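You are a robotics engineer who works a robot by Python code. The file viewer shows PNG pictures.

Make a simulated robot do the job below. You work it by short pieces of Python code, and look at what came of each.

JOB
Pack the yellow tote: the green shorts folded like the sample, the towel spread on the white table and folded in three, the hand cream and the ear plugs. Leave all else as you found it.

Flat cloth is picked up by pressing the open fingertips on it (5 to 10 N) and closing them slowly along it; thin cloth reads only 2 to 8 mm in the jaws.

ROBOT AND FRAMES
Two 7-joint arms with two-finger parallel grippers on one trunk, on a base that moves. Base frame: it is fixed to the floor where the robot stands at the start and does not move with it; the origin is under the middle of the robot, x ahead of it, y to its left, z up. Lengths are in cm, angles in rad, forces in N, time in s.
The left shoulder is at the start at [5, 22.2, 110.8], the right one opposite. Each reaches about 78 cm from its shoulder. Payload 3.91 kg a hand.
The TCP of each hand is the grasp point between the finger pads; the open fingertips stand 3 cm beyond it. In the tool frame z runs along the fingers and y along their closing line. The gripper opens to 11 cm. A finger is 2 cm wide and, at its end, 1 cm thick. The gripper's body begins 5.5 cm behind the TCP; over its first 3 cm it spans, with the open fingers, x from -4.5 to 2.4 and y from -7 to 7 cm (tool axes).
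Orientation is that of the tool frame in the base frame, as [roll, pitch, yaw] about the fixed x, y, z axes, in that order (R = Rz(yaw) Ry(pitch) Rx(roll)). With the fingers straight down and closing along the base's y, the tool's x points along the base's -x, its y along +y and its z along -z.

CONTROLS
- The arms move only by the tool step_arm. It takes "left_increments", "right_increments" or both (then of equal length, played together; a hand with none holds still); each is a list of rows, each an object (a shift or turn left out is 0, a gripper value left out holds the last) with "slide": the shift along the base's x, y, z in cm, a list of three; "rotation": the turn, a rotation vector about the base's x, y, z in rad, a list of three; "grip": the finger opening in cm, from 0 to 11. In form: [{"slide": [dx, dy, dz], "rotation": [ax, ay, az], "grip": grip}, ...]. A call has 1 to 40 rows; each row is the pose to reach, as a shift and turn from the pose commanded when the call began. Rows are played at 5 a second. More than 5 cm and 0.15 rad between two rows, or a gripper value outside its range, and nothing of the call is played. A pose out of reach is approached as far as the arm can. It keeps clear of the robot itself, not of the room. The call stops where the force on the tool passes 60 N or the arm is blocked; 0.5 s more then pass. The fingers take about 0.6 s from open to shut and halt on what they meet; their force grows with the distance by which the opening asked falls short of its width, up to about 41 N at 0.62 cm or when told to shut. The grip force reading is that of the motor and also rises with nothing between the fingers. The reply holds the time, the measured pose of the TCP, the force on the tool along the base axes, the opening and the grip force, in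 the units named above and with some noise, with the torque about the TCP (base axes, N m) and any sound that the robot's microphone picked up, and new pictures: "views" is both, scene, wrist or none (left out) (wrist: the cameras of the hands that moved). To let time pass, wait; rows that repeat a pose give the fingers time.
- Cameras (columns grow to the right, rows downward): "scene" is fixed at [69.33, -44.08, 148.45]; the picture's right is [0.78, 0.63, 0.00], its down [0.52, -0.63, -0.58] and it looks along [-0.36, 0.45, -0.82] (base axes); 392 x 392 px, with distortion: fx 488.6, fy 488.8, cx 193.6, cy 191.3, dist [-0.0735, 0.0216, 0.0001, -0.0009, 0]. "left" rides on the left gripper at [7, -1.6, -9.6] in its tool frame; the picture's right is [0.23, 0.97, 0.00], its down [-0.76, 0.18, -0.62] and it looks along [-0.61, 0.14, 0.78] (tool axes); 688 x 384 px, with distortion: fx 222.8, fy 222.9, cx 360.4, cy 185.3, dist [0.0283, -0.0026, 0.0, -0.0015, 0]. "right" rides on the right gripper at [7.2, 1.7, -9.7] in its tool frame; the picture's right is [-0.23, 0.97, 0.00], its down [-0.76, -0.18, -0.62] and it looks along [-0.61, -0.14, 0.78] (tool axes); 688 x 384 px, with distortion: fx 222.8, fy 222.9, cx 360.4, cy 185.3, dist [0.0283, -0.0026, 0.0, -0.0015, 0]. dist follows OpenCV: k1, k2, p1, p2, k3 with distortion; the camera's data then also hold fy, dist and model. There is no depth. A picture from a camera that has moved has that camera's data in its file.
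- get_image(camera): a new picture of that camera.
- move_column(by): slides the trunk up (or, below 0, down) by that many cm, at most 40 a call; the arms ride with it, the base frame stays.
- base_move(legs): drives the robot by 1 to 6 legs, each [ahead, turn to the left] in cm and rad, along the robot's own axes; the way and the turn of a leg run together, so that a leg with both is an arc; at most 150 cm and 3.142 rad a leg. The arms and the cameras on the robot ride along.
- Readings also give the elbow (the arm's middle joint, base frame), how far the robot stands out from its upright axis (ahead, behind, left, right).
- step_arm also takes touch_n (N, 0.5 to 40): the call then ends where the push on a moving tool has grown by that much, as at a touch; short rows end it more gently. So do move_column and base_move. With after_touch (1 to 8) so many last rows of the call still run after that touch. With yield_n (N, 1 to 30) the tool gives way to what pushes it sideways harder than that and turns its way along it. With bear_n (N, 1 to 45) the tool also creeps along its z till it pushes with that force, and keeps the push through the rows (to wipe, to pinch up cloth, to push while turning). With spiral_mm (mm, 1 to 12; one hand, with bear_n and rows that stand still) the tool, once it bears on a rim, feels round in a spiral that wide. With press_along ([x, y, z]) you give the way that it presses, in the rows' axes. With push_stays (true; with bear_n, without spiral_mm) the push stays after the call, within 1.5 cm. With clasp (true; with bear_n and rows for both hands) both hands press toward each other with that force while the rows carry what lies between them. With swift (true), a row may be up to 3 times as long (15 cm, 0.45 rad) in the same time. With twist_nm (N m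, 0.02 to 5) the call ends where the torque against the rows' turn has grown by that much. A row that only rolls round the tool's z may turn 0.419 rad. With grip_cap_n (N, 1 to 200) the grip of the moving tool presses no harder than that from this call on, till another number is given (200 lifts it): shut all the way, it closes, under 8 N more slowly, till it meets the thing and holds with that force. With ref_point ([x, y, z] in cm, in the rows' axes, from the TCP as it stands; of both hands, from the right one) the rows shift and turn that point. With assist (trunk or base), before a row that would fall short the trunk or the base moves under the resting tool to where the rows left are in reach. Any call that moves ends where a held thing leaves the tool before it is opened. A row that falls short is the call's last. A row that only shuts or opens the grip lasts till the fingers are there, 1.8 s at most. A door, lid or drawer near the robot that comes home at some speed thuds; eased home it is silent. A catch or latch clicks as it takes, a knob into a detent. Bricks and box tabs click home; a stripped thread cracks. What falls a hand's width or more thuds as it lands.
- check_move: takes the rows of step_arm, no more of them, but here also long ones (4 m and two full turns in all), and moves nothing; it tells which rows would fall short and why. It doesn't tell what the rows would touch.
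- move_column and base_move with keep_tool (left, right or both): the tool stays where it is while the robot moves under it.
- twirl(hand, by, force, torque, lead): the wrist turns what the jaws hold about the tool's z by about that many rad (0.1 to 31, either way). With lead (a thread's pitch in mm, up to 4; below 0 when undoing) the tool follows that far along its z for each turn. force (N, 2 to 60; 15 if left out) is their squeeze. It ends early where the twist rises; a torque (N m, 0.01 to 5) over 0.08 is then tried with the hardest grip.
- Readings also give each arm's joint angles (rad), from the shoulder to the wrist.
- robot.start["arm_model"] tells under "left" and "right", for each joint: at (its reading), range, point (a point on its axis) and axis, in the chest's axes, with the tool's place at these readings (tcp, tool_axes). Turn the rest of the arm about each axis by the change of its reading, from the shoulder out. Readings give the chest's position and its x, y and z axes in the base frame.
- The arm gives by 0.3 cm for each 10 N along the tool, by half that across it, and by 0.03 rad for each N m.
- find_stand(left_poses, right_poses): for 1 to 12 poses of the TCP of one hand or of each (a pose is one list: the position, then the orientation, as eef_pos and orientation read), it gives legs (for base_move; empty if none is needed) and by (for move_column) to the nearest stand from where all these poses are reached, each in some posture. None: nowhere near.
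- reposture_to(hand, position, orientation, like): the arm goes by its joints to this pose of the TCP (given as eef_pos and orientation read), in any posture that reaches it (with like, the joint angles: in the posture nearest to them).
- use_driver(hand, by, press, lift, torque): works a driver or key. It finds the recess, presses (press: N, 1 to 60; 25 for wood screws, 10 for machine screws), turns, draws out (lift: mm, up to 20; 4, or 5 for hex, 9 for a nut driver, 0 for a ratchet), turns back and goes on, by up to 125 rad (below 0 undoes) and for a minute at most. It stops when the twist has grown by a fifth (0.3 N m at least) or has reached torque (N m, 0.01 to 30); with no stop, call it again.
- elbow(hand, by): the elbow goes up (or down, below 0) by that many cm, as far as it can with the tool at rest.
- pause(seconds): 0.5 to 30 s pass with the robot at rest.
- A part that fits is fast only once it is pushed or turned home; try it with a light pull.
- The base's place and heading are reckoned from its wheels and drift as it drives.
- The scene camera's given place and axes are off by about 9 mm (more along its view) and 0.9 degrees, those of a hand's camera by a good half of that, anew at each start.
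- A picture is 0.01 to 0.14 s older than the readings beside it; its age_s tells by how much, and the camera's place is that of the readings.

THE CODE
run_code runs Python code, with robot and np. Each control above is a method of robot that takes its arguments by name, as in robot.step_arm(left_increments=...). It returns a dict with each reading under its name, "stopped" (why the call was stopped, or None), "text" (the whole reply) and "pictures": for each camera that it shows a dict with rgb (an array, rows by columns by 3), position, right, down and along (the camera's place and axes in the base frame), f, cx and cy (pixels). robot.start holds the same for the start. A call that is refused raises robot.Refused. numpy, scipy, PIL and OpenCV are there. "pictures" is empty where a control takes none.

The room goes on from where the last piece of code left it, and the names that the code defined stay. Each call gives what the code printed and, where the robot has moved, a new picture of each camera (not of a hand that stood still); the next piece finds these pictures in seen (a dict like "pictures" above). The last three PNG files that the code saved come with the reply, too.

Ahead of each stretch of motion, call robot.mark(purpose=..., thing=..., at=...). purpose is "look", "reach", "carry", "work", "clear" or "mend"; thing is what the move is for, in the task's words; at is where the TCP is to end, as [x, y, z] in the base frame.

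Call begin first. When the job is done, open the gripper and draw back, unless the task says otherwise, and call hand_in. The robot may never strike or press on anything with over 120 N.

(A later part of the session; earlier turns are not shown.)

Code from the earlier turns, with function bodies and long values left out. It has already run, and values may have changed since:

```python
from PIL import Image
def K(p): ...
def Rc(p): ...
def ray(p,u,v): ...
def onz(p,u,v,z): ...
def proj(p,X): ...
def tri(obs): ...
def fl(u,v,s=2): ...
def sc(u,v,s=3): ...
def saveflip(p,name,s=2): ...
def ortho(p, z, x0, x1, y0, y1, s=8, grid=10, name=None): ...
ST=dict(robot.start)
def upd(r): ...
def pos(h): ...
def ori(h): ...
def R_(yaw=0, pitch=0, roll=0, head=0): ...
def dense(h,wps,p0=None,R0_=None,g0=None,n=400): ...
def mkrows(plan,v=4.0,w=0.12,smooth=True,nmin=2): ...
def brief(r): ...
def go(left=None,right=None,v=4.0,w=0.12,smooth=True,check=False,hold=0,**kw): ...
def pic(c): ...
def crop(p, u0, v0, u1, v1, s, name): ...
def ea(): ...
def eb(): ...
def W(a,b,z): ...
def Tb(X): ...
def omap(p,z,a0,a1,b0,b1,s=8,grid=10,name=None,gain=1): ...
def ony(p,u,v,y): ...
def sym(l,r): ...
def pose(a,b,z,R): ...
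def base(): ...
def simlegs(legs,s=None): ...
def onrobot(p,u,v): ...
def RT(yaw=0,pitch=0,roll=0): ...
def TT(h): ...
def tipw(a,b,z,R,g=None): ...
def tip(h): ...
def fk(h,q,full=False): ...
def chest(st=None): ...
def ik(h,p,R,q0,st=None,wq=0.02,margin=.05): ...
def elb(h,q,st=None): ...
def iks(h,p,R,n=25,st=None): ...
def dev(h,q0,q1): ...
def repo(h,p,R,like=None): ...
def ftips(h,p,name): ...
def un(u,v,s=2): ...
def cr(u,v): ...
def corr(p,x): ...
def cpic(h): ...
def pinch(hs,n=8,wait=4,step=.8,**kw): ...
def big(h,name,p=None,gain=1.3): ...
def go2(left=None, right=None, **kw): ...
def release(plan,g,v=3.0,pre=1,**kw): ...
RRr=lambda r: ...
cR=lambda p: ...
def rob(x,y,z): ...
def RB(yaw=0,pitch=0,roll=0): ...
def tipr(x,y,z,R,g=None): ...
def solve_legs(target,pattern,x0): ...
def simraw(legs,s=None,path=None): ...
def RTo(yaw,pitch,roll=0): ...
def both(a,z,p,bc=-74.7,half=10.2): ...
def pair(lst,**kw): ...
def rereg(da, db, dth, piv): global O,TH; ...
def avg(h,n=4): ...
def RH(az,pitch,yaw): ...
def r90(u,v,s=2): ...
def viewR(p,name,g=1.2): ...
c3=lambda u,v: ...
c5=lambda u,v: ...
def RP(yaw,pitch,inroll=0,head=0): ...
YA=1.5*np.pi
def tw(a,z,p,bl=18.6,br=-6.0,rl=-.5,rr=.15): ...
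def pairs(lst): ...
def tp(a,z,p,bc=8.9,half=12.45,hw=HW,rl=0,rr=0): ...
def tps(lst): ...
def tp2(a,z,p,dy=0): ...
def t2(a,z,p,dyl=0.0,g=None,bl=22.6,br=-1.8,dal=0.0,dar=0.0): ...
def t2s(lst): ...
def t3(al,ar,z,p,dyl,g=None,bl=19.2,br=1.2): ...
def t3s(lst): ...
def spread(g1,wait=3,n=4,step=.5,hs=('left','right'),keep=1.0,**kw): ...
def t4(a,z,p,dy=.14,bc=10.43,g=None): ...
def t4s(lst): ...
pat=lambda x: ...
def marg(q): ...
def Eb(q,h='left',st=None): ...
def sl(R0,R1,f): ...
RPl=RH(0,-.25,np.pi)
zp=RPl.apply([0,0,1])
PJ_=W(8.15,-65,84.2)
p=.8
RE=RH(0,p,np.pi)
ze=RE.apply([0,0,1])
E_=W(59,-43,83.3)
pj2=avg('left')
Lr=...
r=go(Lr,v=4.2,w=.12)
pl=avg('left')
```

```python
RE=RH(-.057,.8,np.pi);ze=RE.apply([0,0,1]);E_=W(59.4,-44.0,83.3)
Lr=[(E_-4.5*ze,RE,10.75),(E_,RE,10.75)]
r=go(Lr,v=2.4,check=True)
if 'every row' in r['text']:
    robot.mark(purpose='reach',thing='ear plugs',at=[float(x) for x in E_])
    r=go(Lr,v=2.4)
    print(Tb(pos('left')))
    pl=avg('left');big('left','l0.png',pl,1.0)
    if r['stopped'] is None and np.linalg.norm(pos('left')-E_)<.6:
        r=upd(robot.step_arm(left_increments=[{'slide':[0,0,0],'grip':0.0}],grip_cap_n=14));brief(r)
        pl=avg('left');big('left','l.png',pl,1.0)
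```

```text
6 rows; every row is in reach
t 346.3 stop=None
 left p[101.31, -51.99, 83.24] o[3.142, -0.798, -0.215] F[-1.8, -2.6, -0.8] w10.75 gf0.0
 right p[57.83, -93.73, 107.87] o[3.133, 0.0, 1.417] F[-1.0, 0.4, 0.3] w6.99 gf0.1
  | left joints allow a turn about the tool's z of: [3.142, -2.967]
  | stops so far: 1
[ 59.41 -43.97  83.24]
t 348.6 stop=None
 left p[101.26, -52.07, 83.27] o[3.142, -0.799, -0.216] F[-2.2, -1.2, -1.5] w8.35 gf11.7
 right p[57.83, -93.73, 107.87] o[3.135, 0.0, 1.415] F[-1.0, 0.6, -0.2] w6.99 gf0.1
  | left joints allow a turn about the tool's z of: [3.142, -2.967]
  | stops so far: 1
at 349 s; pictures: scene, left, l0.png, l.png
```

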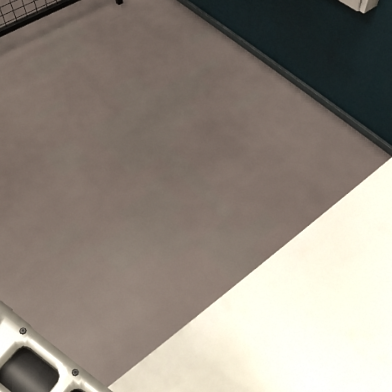

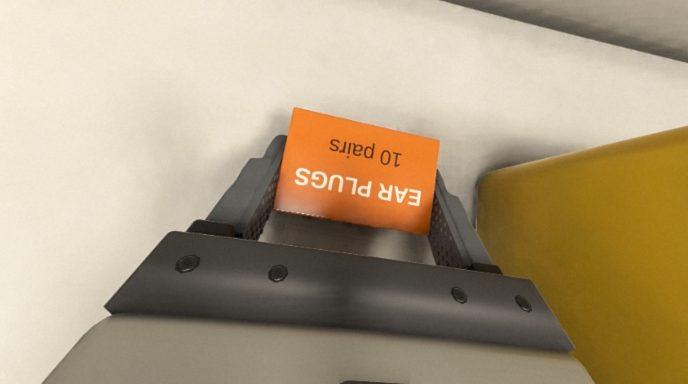

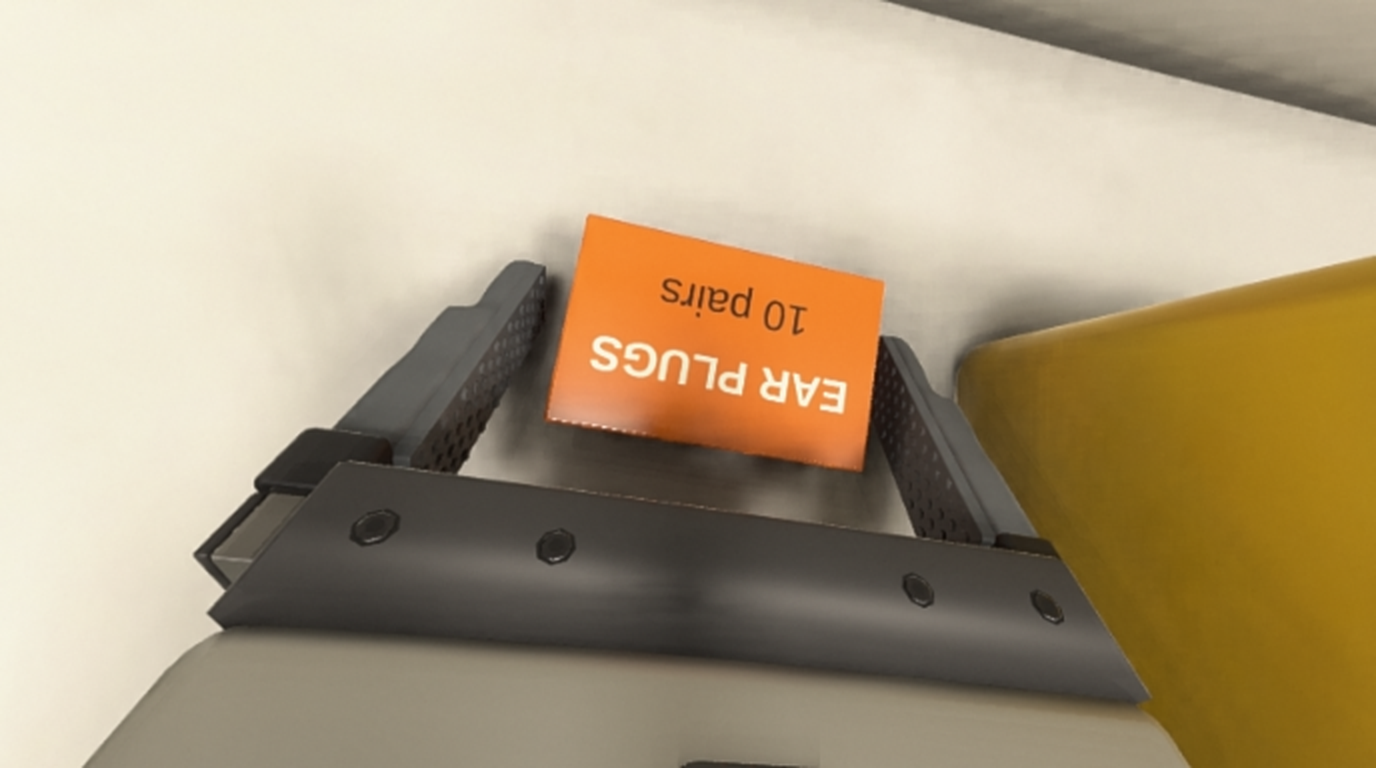

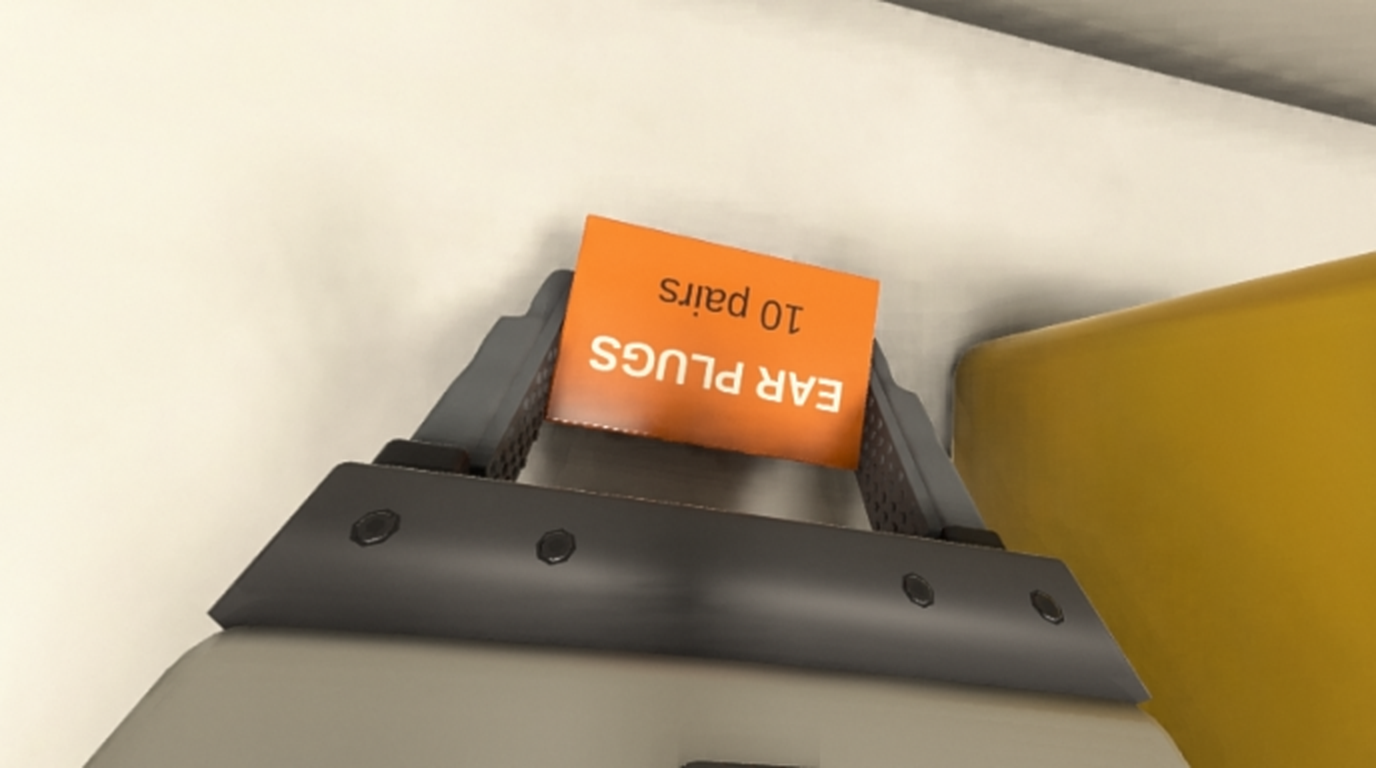

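```python
RE2=RH(0,.8,np.pi);ze2=RE2.apply([0,0,1]);PE=W(54.9,-63.3,83.75)
Lc=[(E_+[0,0,0]+np.r_[-1.2*ea(),6],RE),(W(56,-45,95),RE),(W(54.5,-54,97.3),sl(RE,RE2,.5)),(W(54.5,-62.6,95),RE2),(W(54.8,-63.3,87.5),RE2)]
r=go2(Lc+[(PE,RE2)],v=3.2,check=True)
if 'every row' in r['text']:
    robot.mark(purpose='carry',thing='ear plugs',at=[float(x) for x in PE])
    r=go2(Lc,v=3.2);print(Tb(pos('left')))
    pl=avg('left');big('left','l.png',pl,1.1)
    omap(pl,80.5,40,68,-80,-50,s=22,grid=2,name='m.png')
```

```text
15 rows; every row is in reach
t 351.6 stop=None
 left p[93.76, -70.3, 87.48] o[-3.136, -0.803, -0.168] F[-0.2, 0.2, 0.1] w8.35 gf11.6
 right p[57.84, -93.73, 107.87] o[3.135, 0.0, 1.417] F[0.2, 0.4, -0.6] w6.99 gf0.1
  | left joints allow a turn about the tool's z of: [4.363, -2.269]
  | stops so far: 1
tips [ 56.98 -63.24  85.4 ] [ 23.03 -91.99 104.87]
[ 54.82 -63.23  87.48]
at 352 s; pictures: scene, left, l.png, m.png
```

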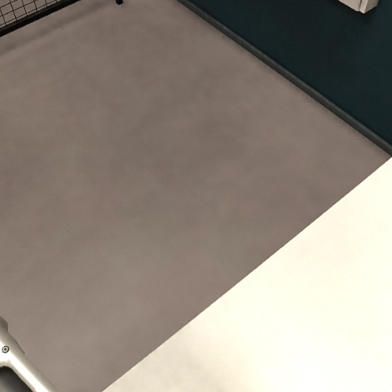

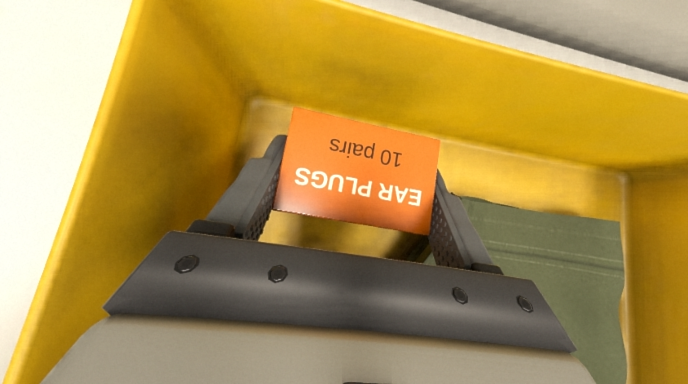

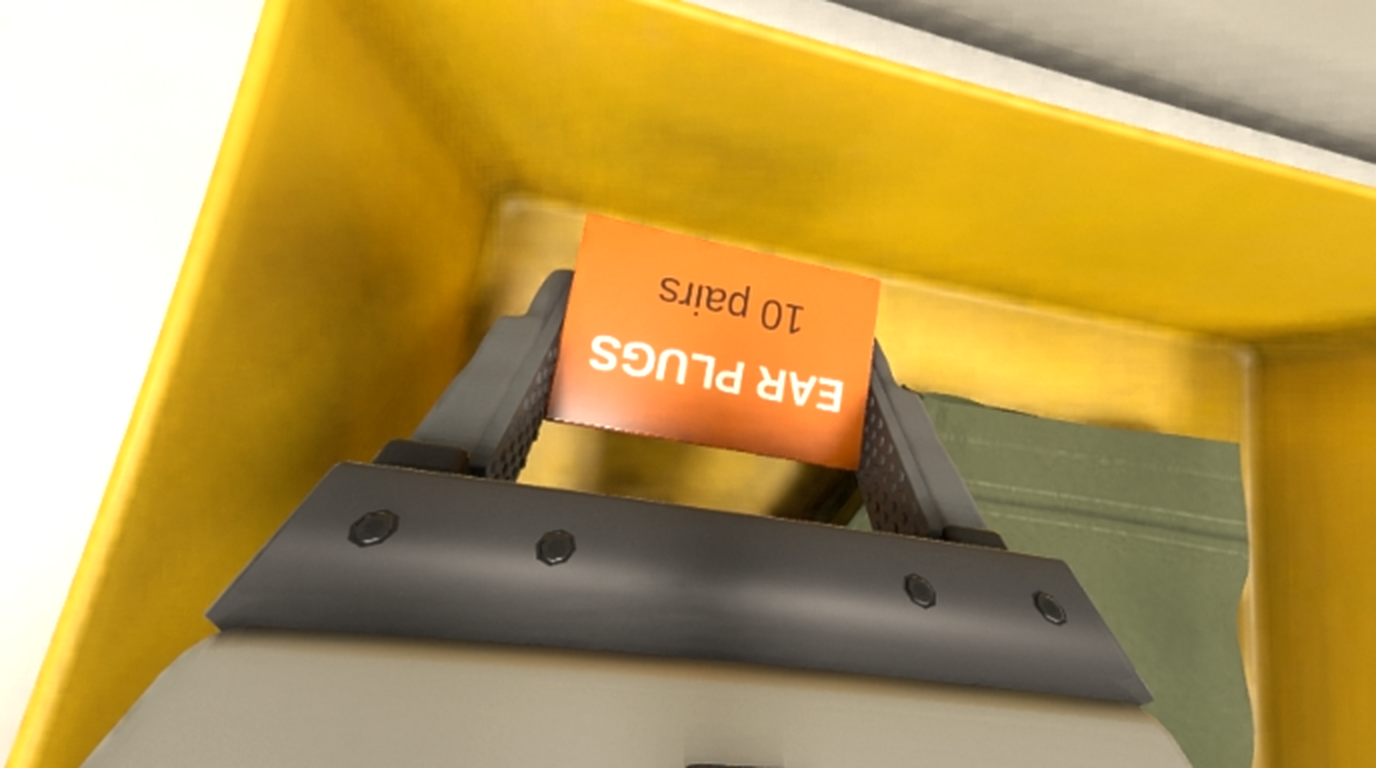

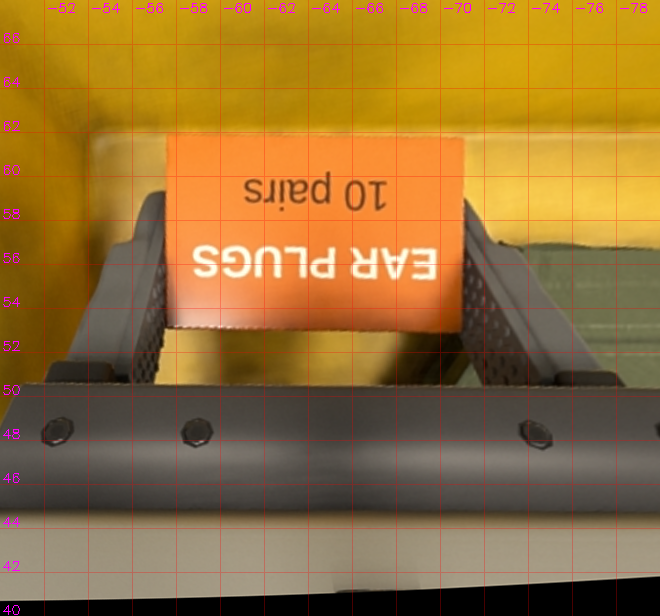

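```python
PE=W(55.4,-62.8,83.45)
robot.mark(purpose='carry',thing='ear plugs',at=[float(x) for x in PE])
r=go2([(W(55.4,-62.8,85),RE2),(PE,RE2)],v=.9,touch_n=6)
print(Tb(pos('left')),r['left_torque'])
pl=avg('left');big('left','l.png',pl,1.1)
```

```text
t 353.7 stop=None
 left p[94.42, -70.01, 83.78] o[3.14, -0.801, -0.154] F[-2.8, -0.9, 3.3] w8.35 gf11.3
 right p[57.77, -93.73, 107.9] o[3.133, 0.0, 1.415] F[0.7, 0.4, -1.1] w6.99 gf0.0
  | left joints allow a turn about the tool's z of: [4.363, -2.269]
  | stops so far: 1
tips [ 57.58 -62.84  81.69] [ 22.96 -92.   104.9 ]
[ 55.43 -62.84  83.78] [0.28, -0.23, 0.06]
at 354 s; pictures: scene, left, l.png
```

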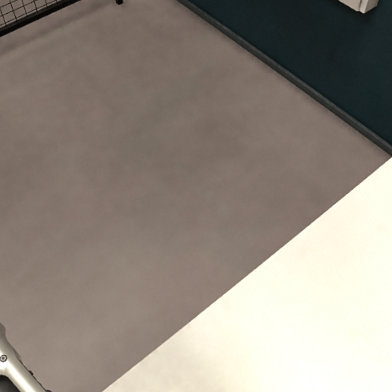

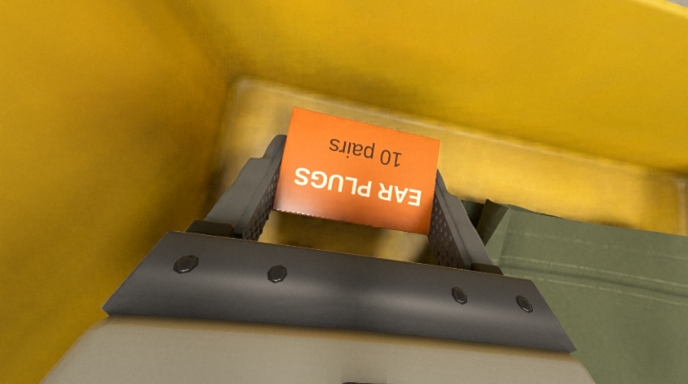

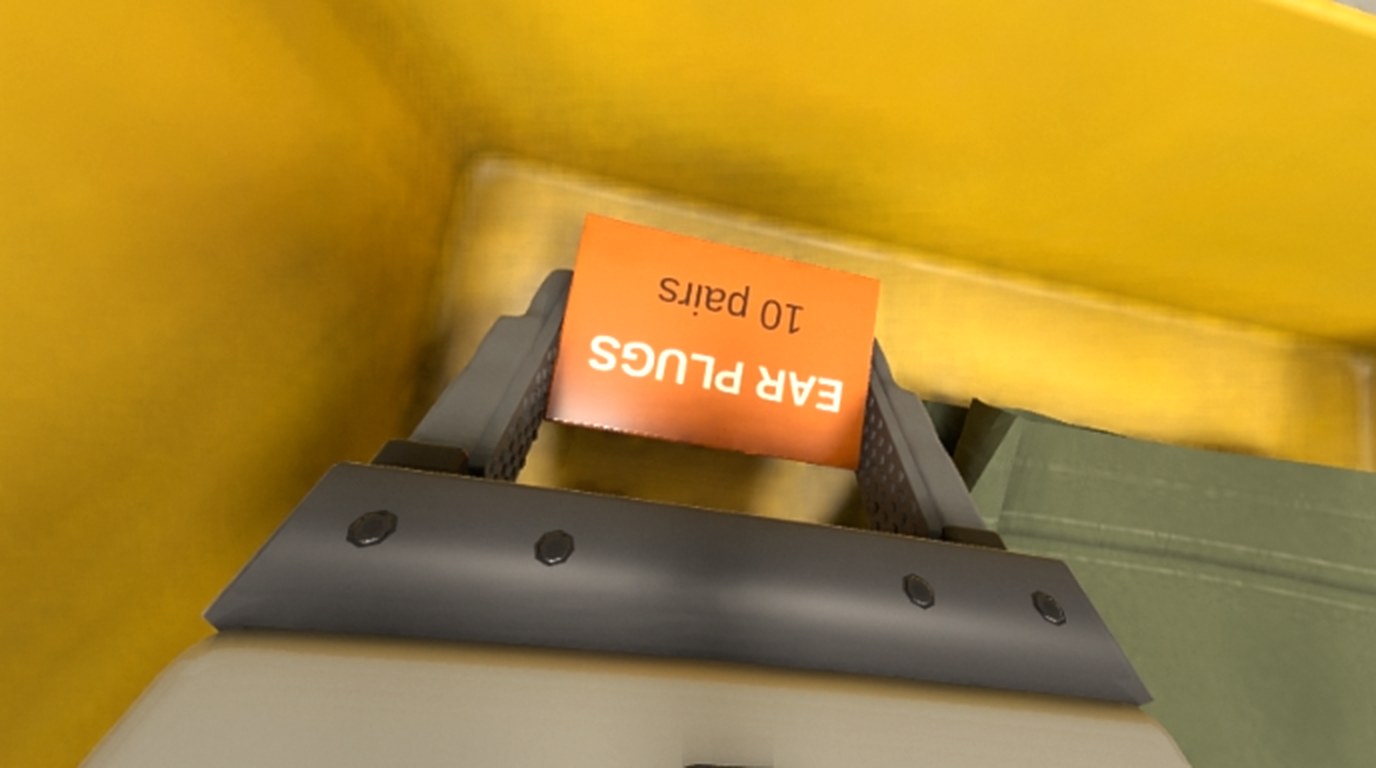

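```python
RF=RP(YA-.2,.1);p0=pos('left')
Lr=[(p0+np.r_[-2.2*ea(),4],RE2,9.8),(W(48,-63,97),RE2,9.8),(W(38,-61,106),sl(RE2,RF,.5),9.8),(W(29,-60,112),RF,9.8)]
r=go(Lr,v=4,check=True)
if 'every row' in r['text']:
    robot.mark(purpose='clear',thing='ear plugs',at=[float(x) for x in Lr[-1][0]])
    r=release({'left':Lr},9.8,v=3.6,pre=2)
    pl=avg('left',6);big('left','l.png',pl,1.0)
    omap(pl,81.5,0,66,-96,-50,s=15,grid=5,name='m.png')
    omap(pl,90.3,-5,70,-100,-45,s=10,grid=10,name='m2.png')
```

```text
18 rows; every row is in reach
t 358.8 stop=None
 left p[68.71, -63.0, 111.72] o[3.044, -0.014, 1.218] F[1.2, -1.1, -4.0] w9.84 gf0.1
 right p[57.83, -93.72, 107.88] o[3.133, 0.0, 1.417] F[-0.2, 0.4, -0.2] w6.99 gf0.0
  | left joints allow a turn about the tool's z of: [5.411, -0.524]
  | stops so far: 1
at 359 s; pictures: scene, left, l.png, m.png, m2.png
```

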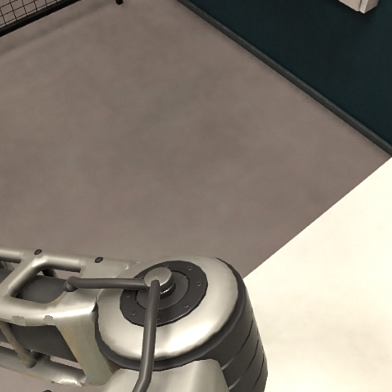

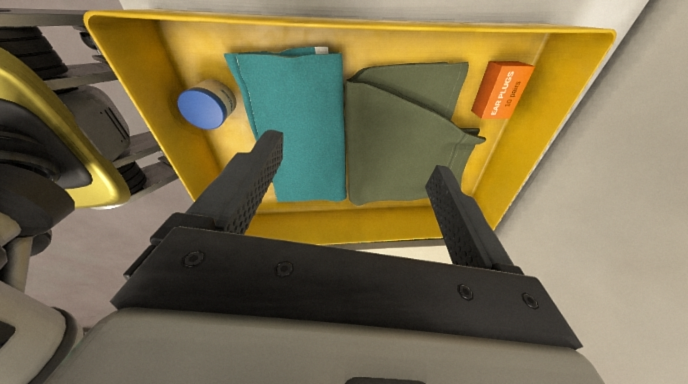

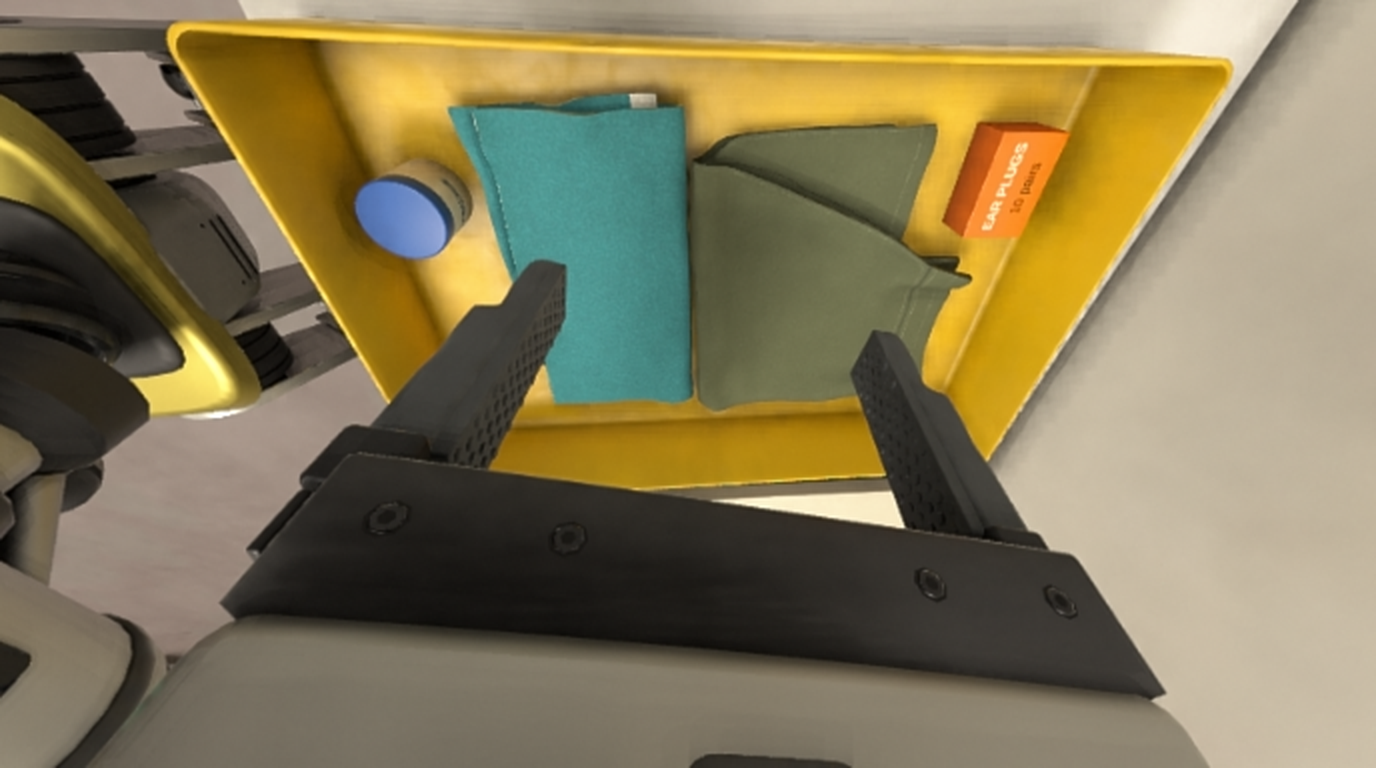

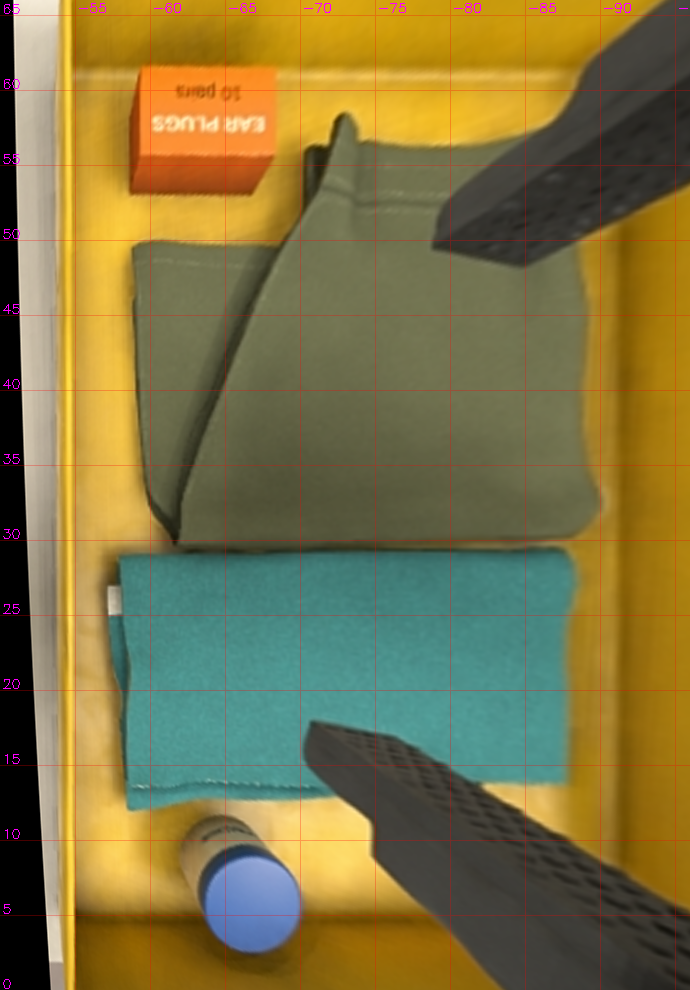

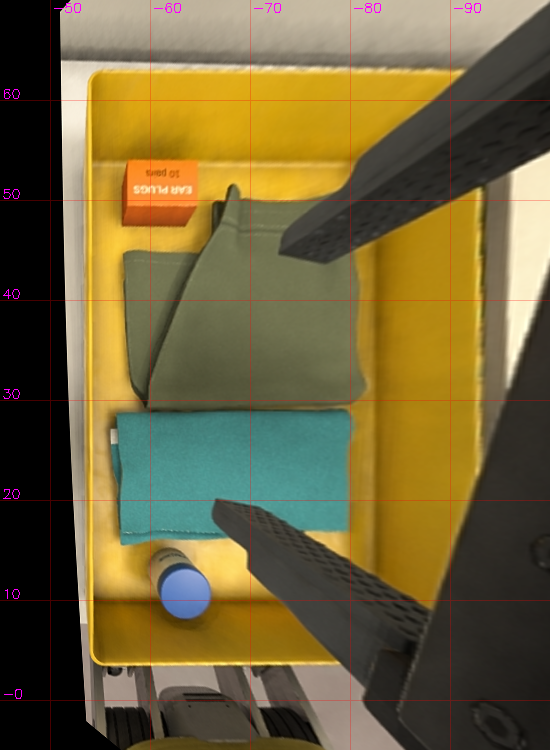

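```python
Image.fromarray(np.clip(pl['rgb'][100:170,420:510]*1.4,0,255).astype(np.uint8)).resize((1080,840),Image.LANCZOS).save('z.png')
for z in (81.5,82.5,83.5,84.5):
    print(z,Tb(onz(pl,485.5,139.5,z)))
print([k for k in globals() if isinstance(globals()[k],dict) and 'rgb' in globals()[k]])
```

```text
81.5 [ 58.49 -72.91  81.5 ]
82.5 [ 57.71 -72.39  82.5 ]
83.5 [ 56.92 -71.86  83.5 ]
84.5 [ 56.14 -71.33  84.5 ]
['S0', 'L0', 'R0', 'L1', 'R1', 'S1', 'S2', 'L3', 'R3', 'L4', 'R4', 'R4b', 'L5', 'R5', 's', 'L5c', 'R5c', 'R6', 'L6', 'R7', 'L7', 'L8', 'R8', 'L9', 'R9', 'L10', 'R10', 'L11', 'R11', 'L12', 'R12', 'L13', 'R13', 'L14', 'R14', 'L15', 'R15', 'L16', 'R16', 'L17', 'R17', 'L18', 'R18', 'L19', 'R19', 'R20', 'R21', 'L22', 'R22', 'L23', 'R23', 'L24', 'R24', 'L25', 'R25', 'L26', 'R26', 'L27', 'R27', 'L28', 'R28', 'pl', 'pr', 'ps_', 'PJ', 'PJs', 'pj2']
at 359 s; pictures: z.png
```

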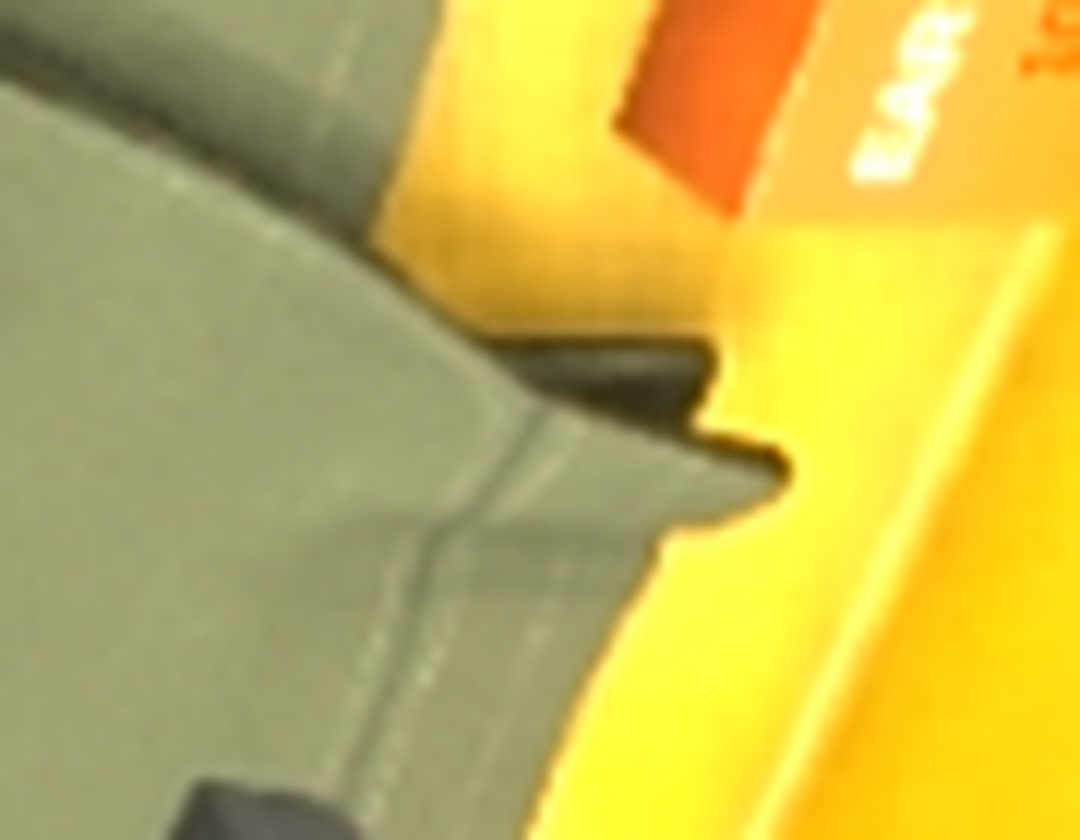

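Request:
hand_in()

```text
Handed in.
```

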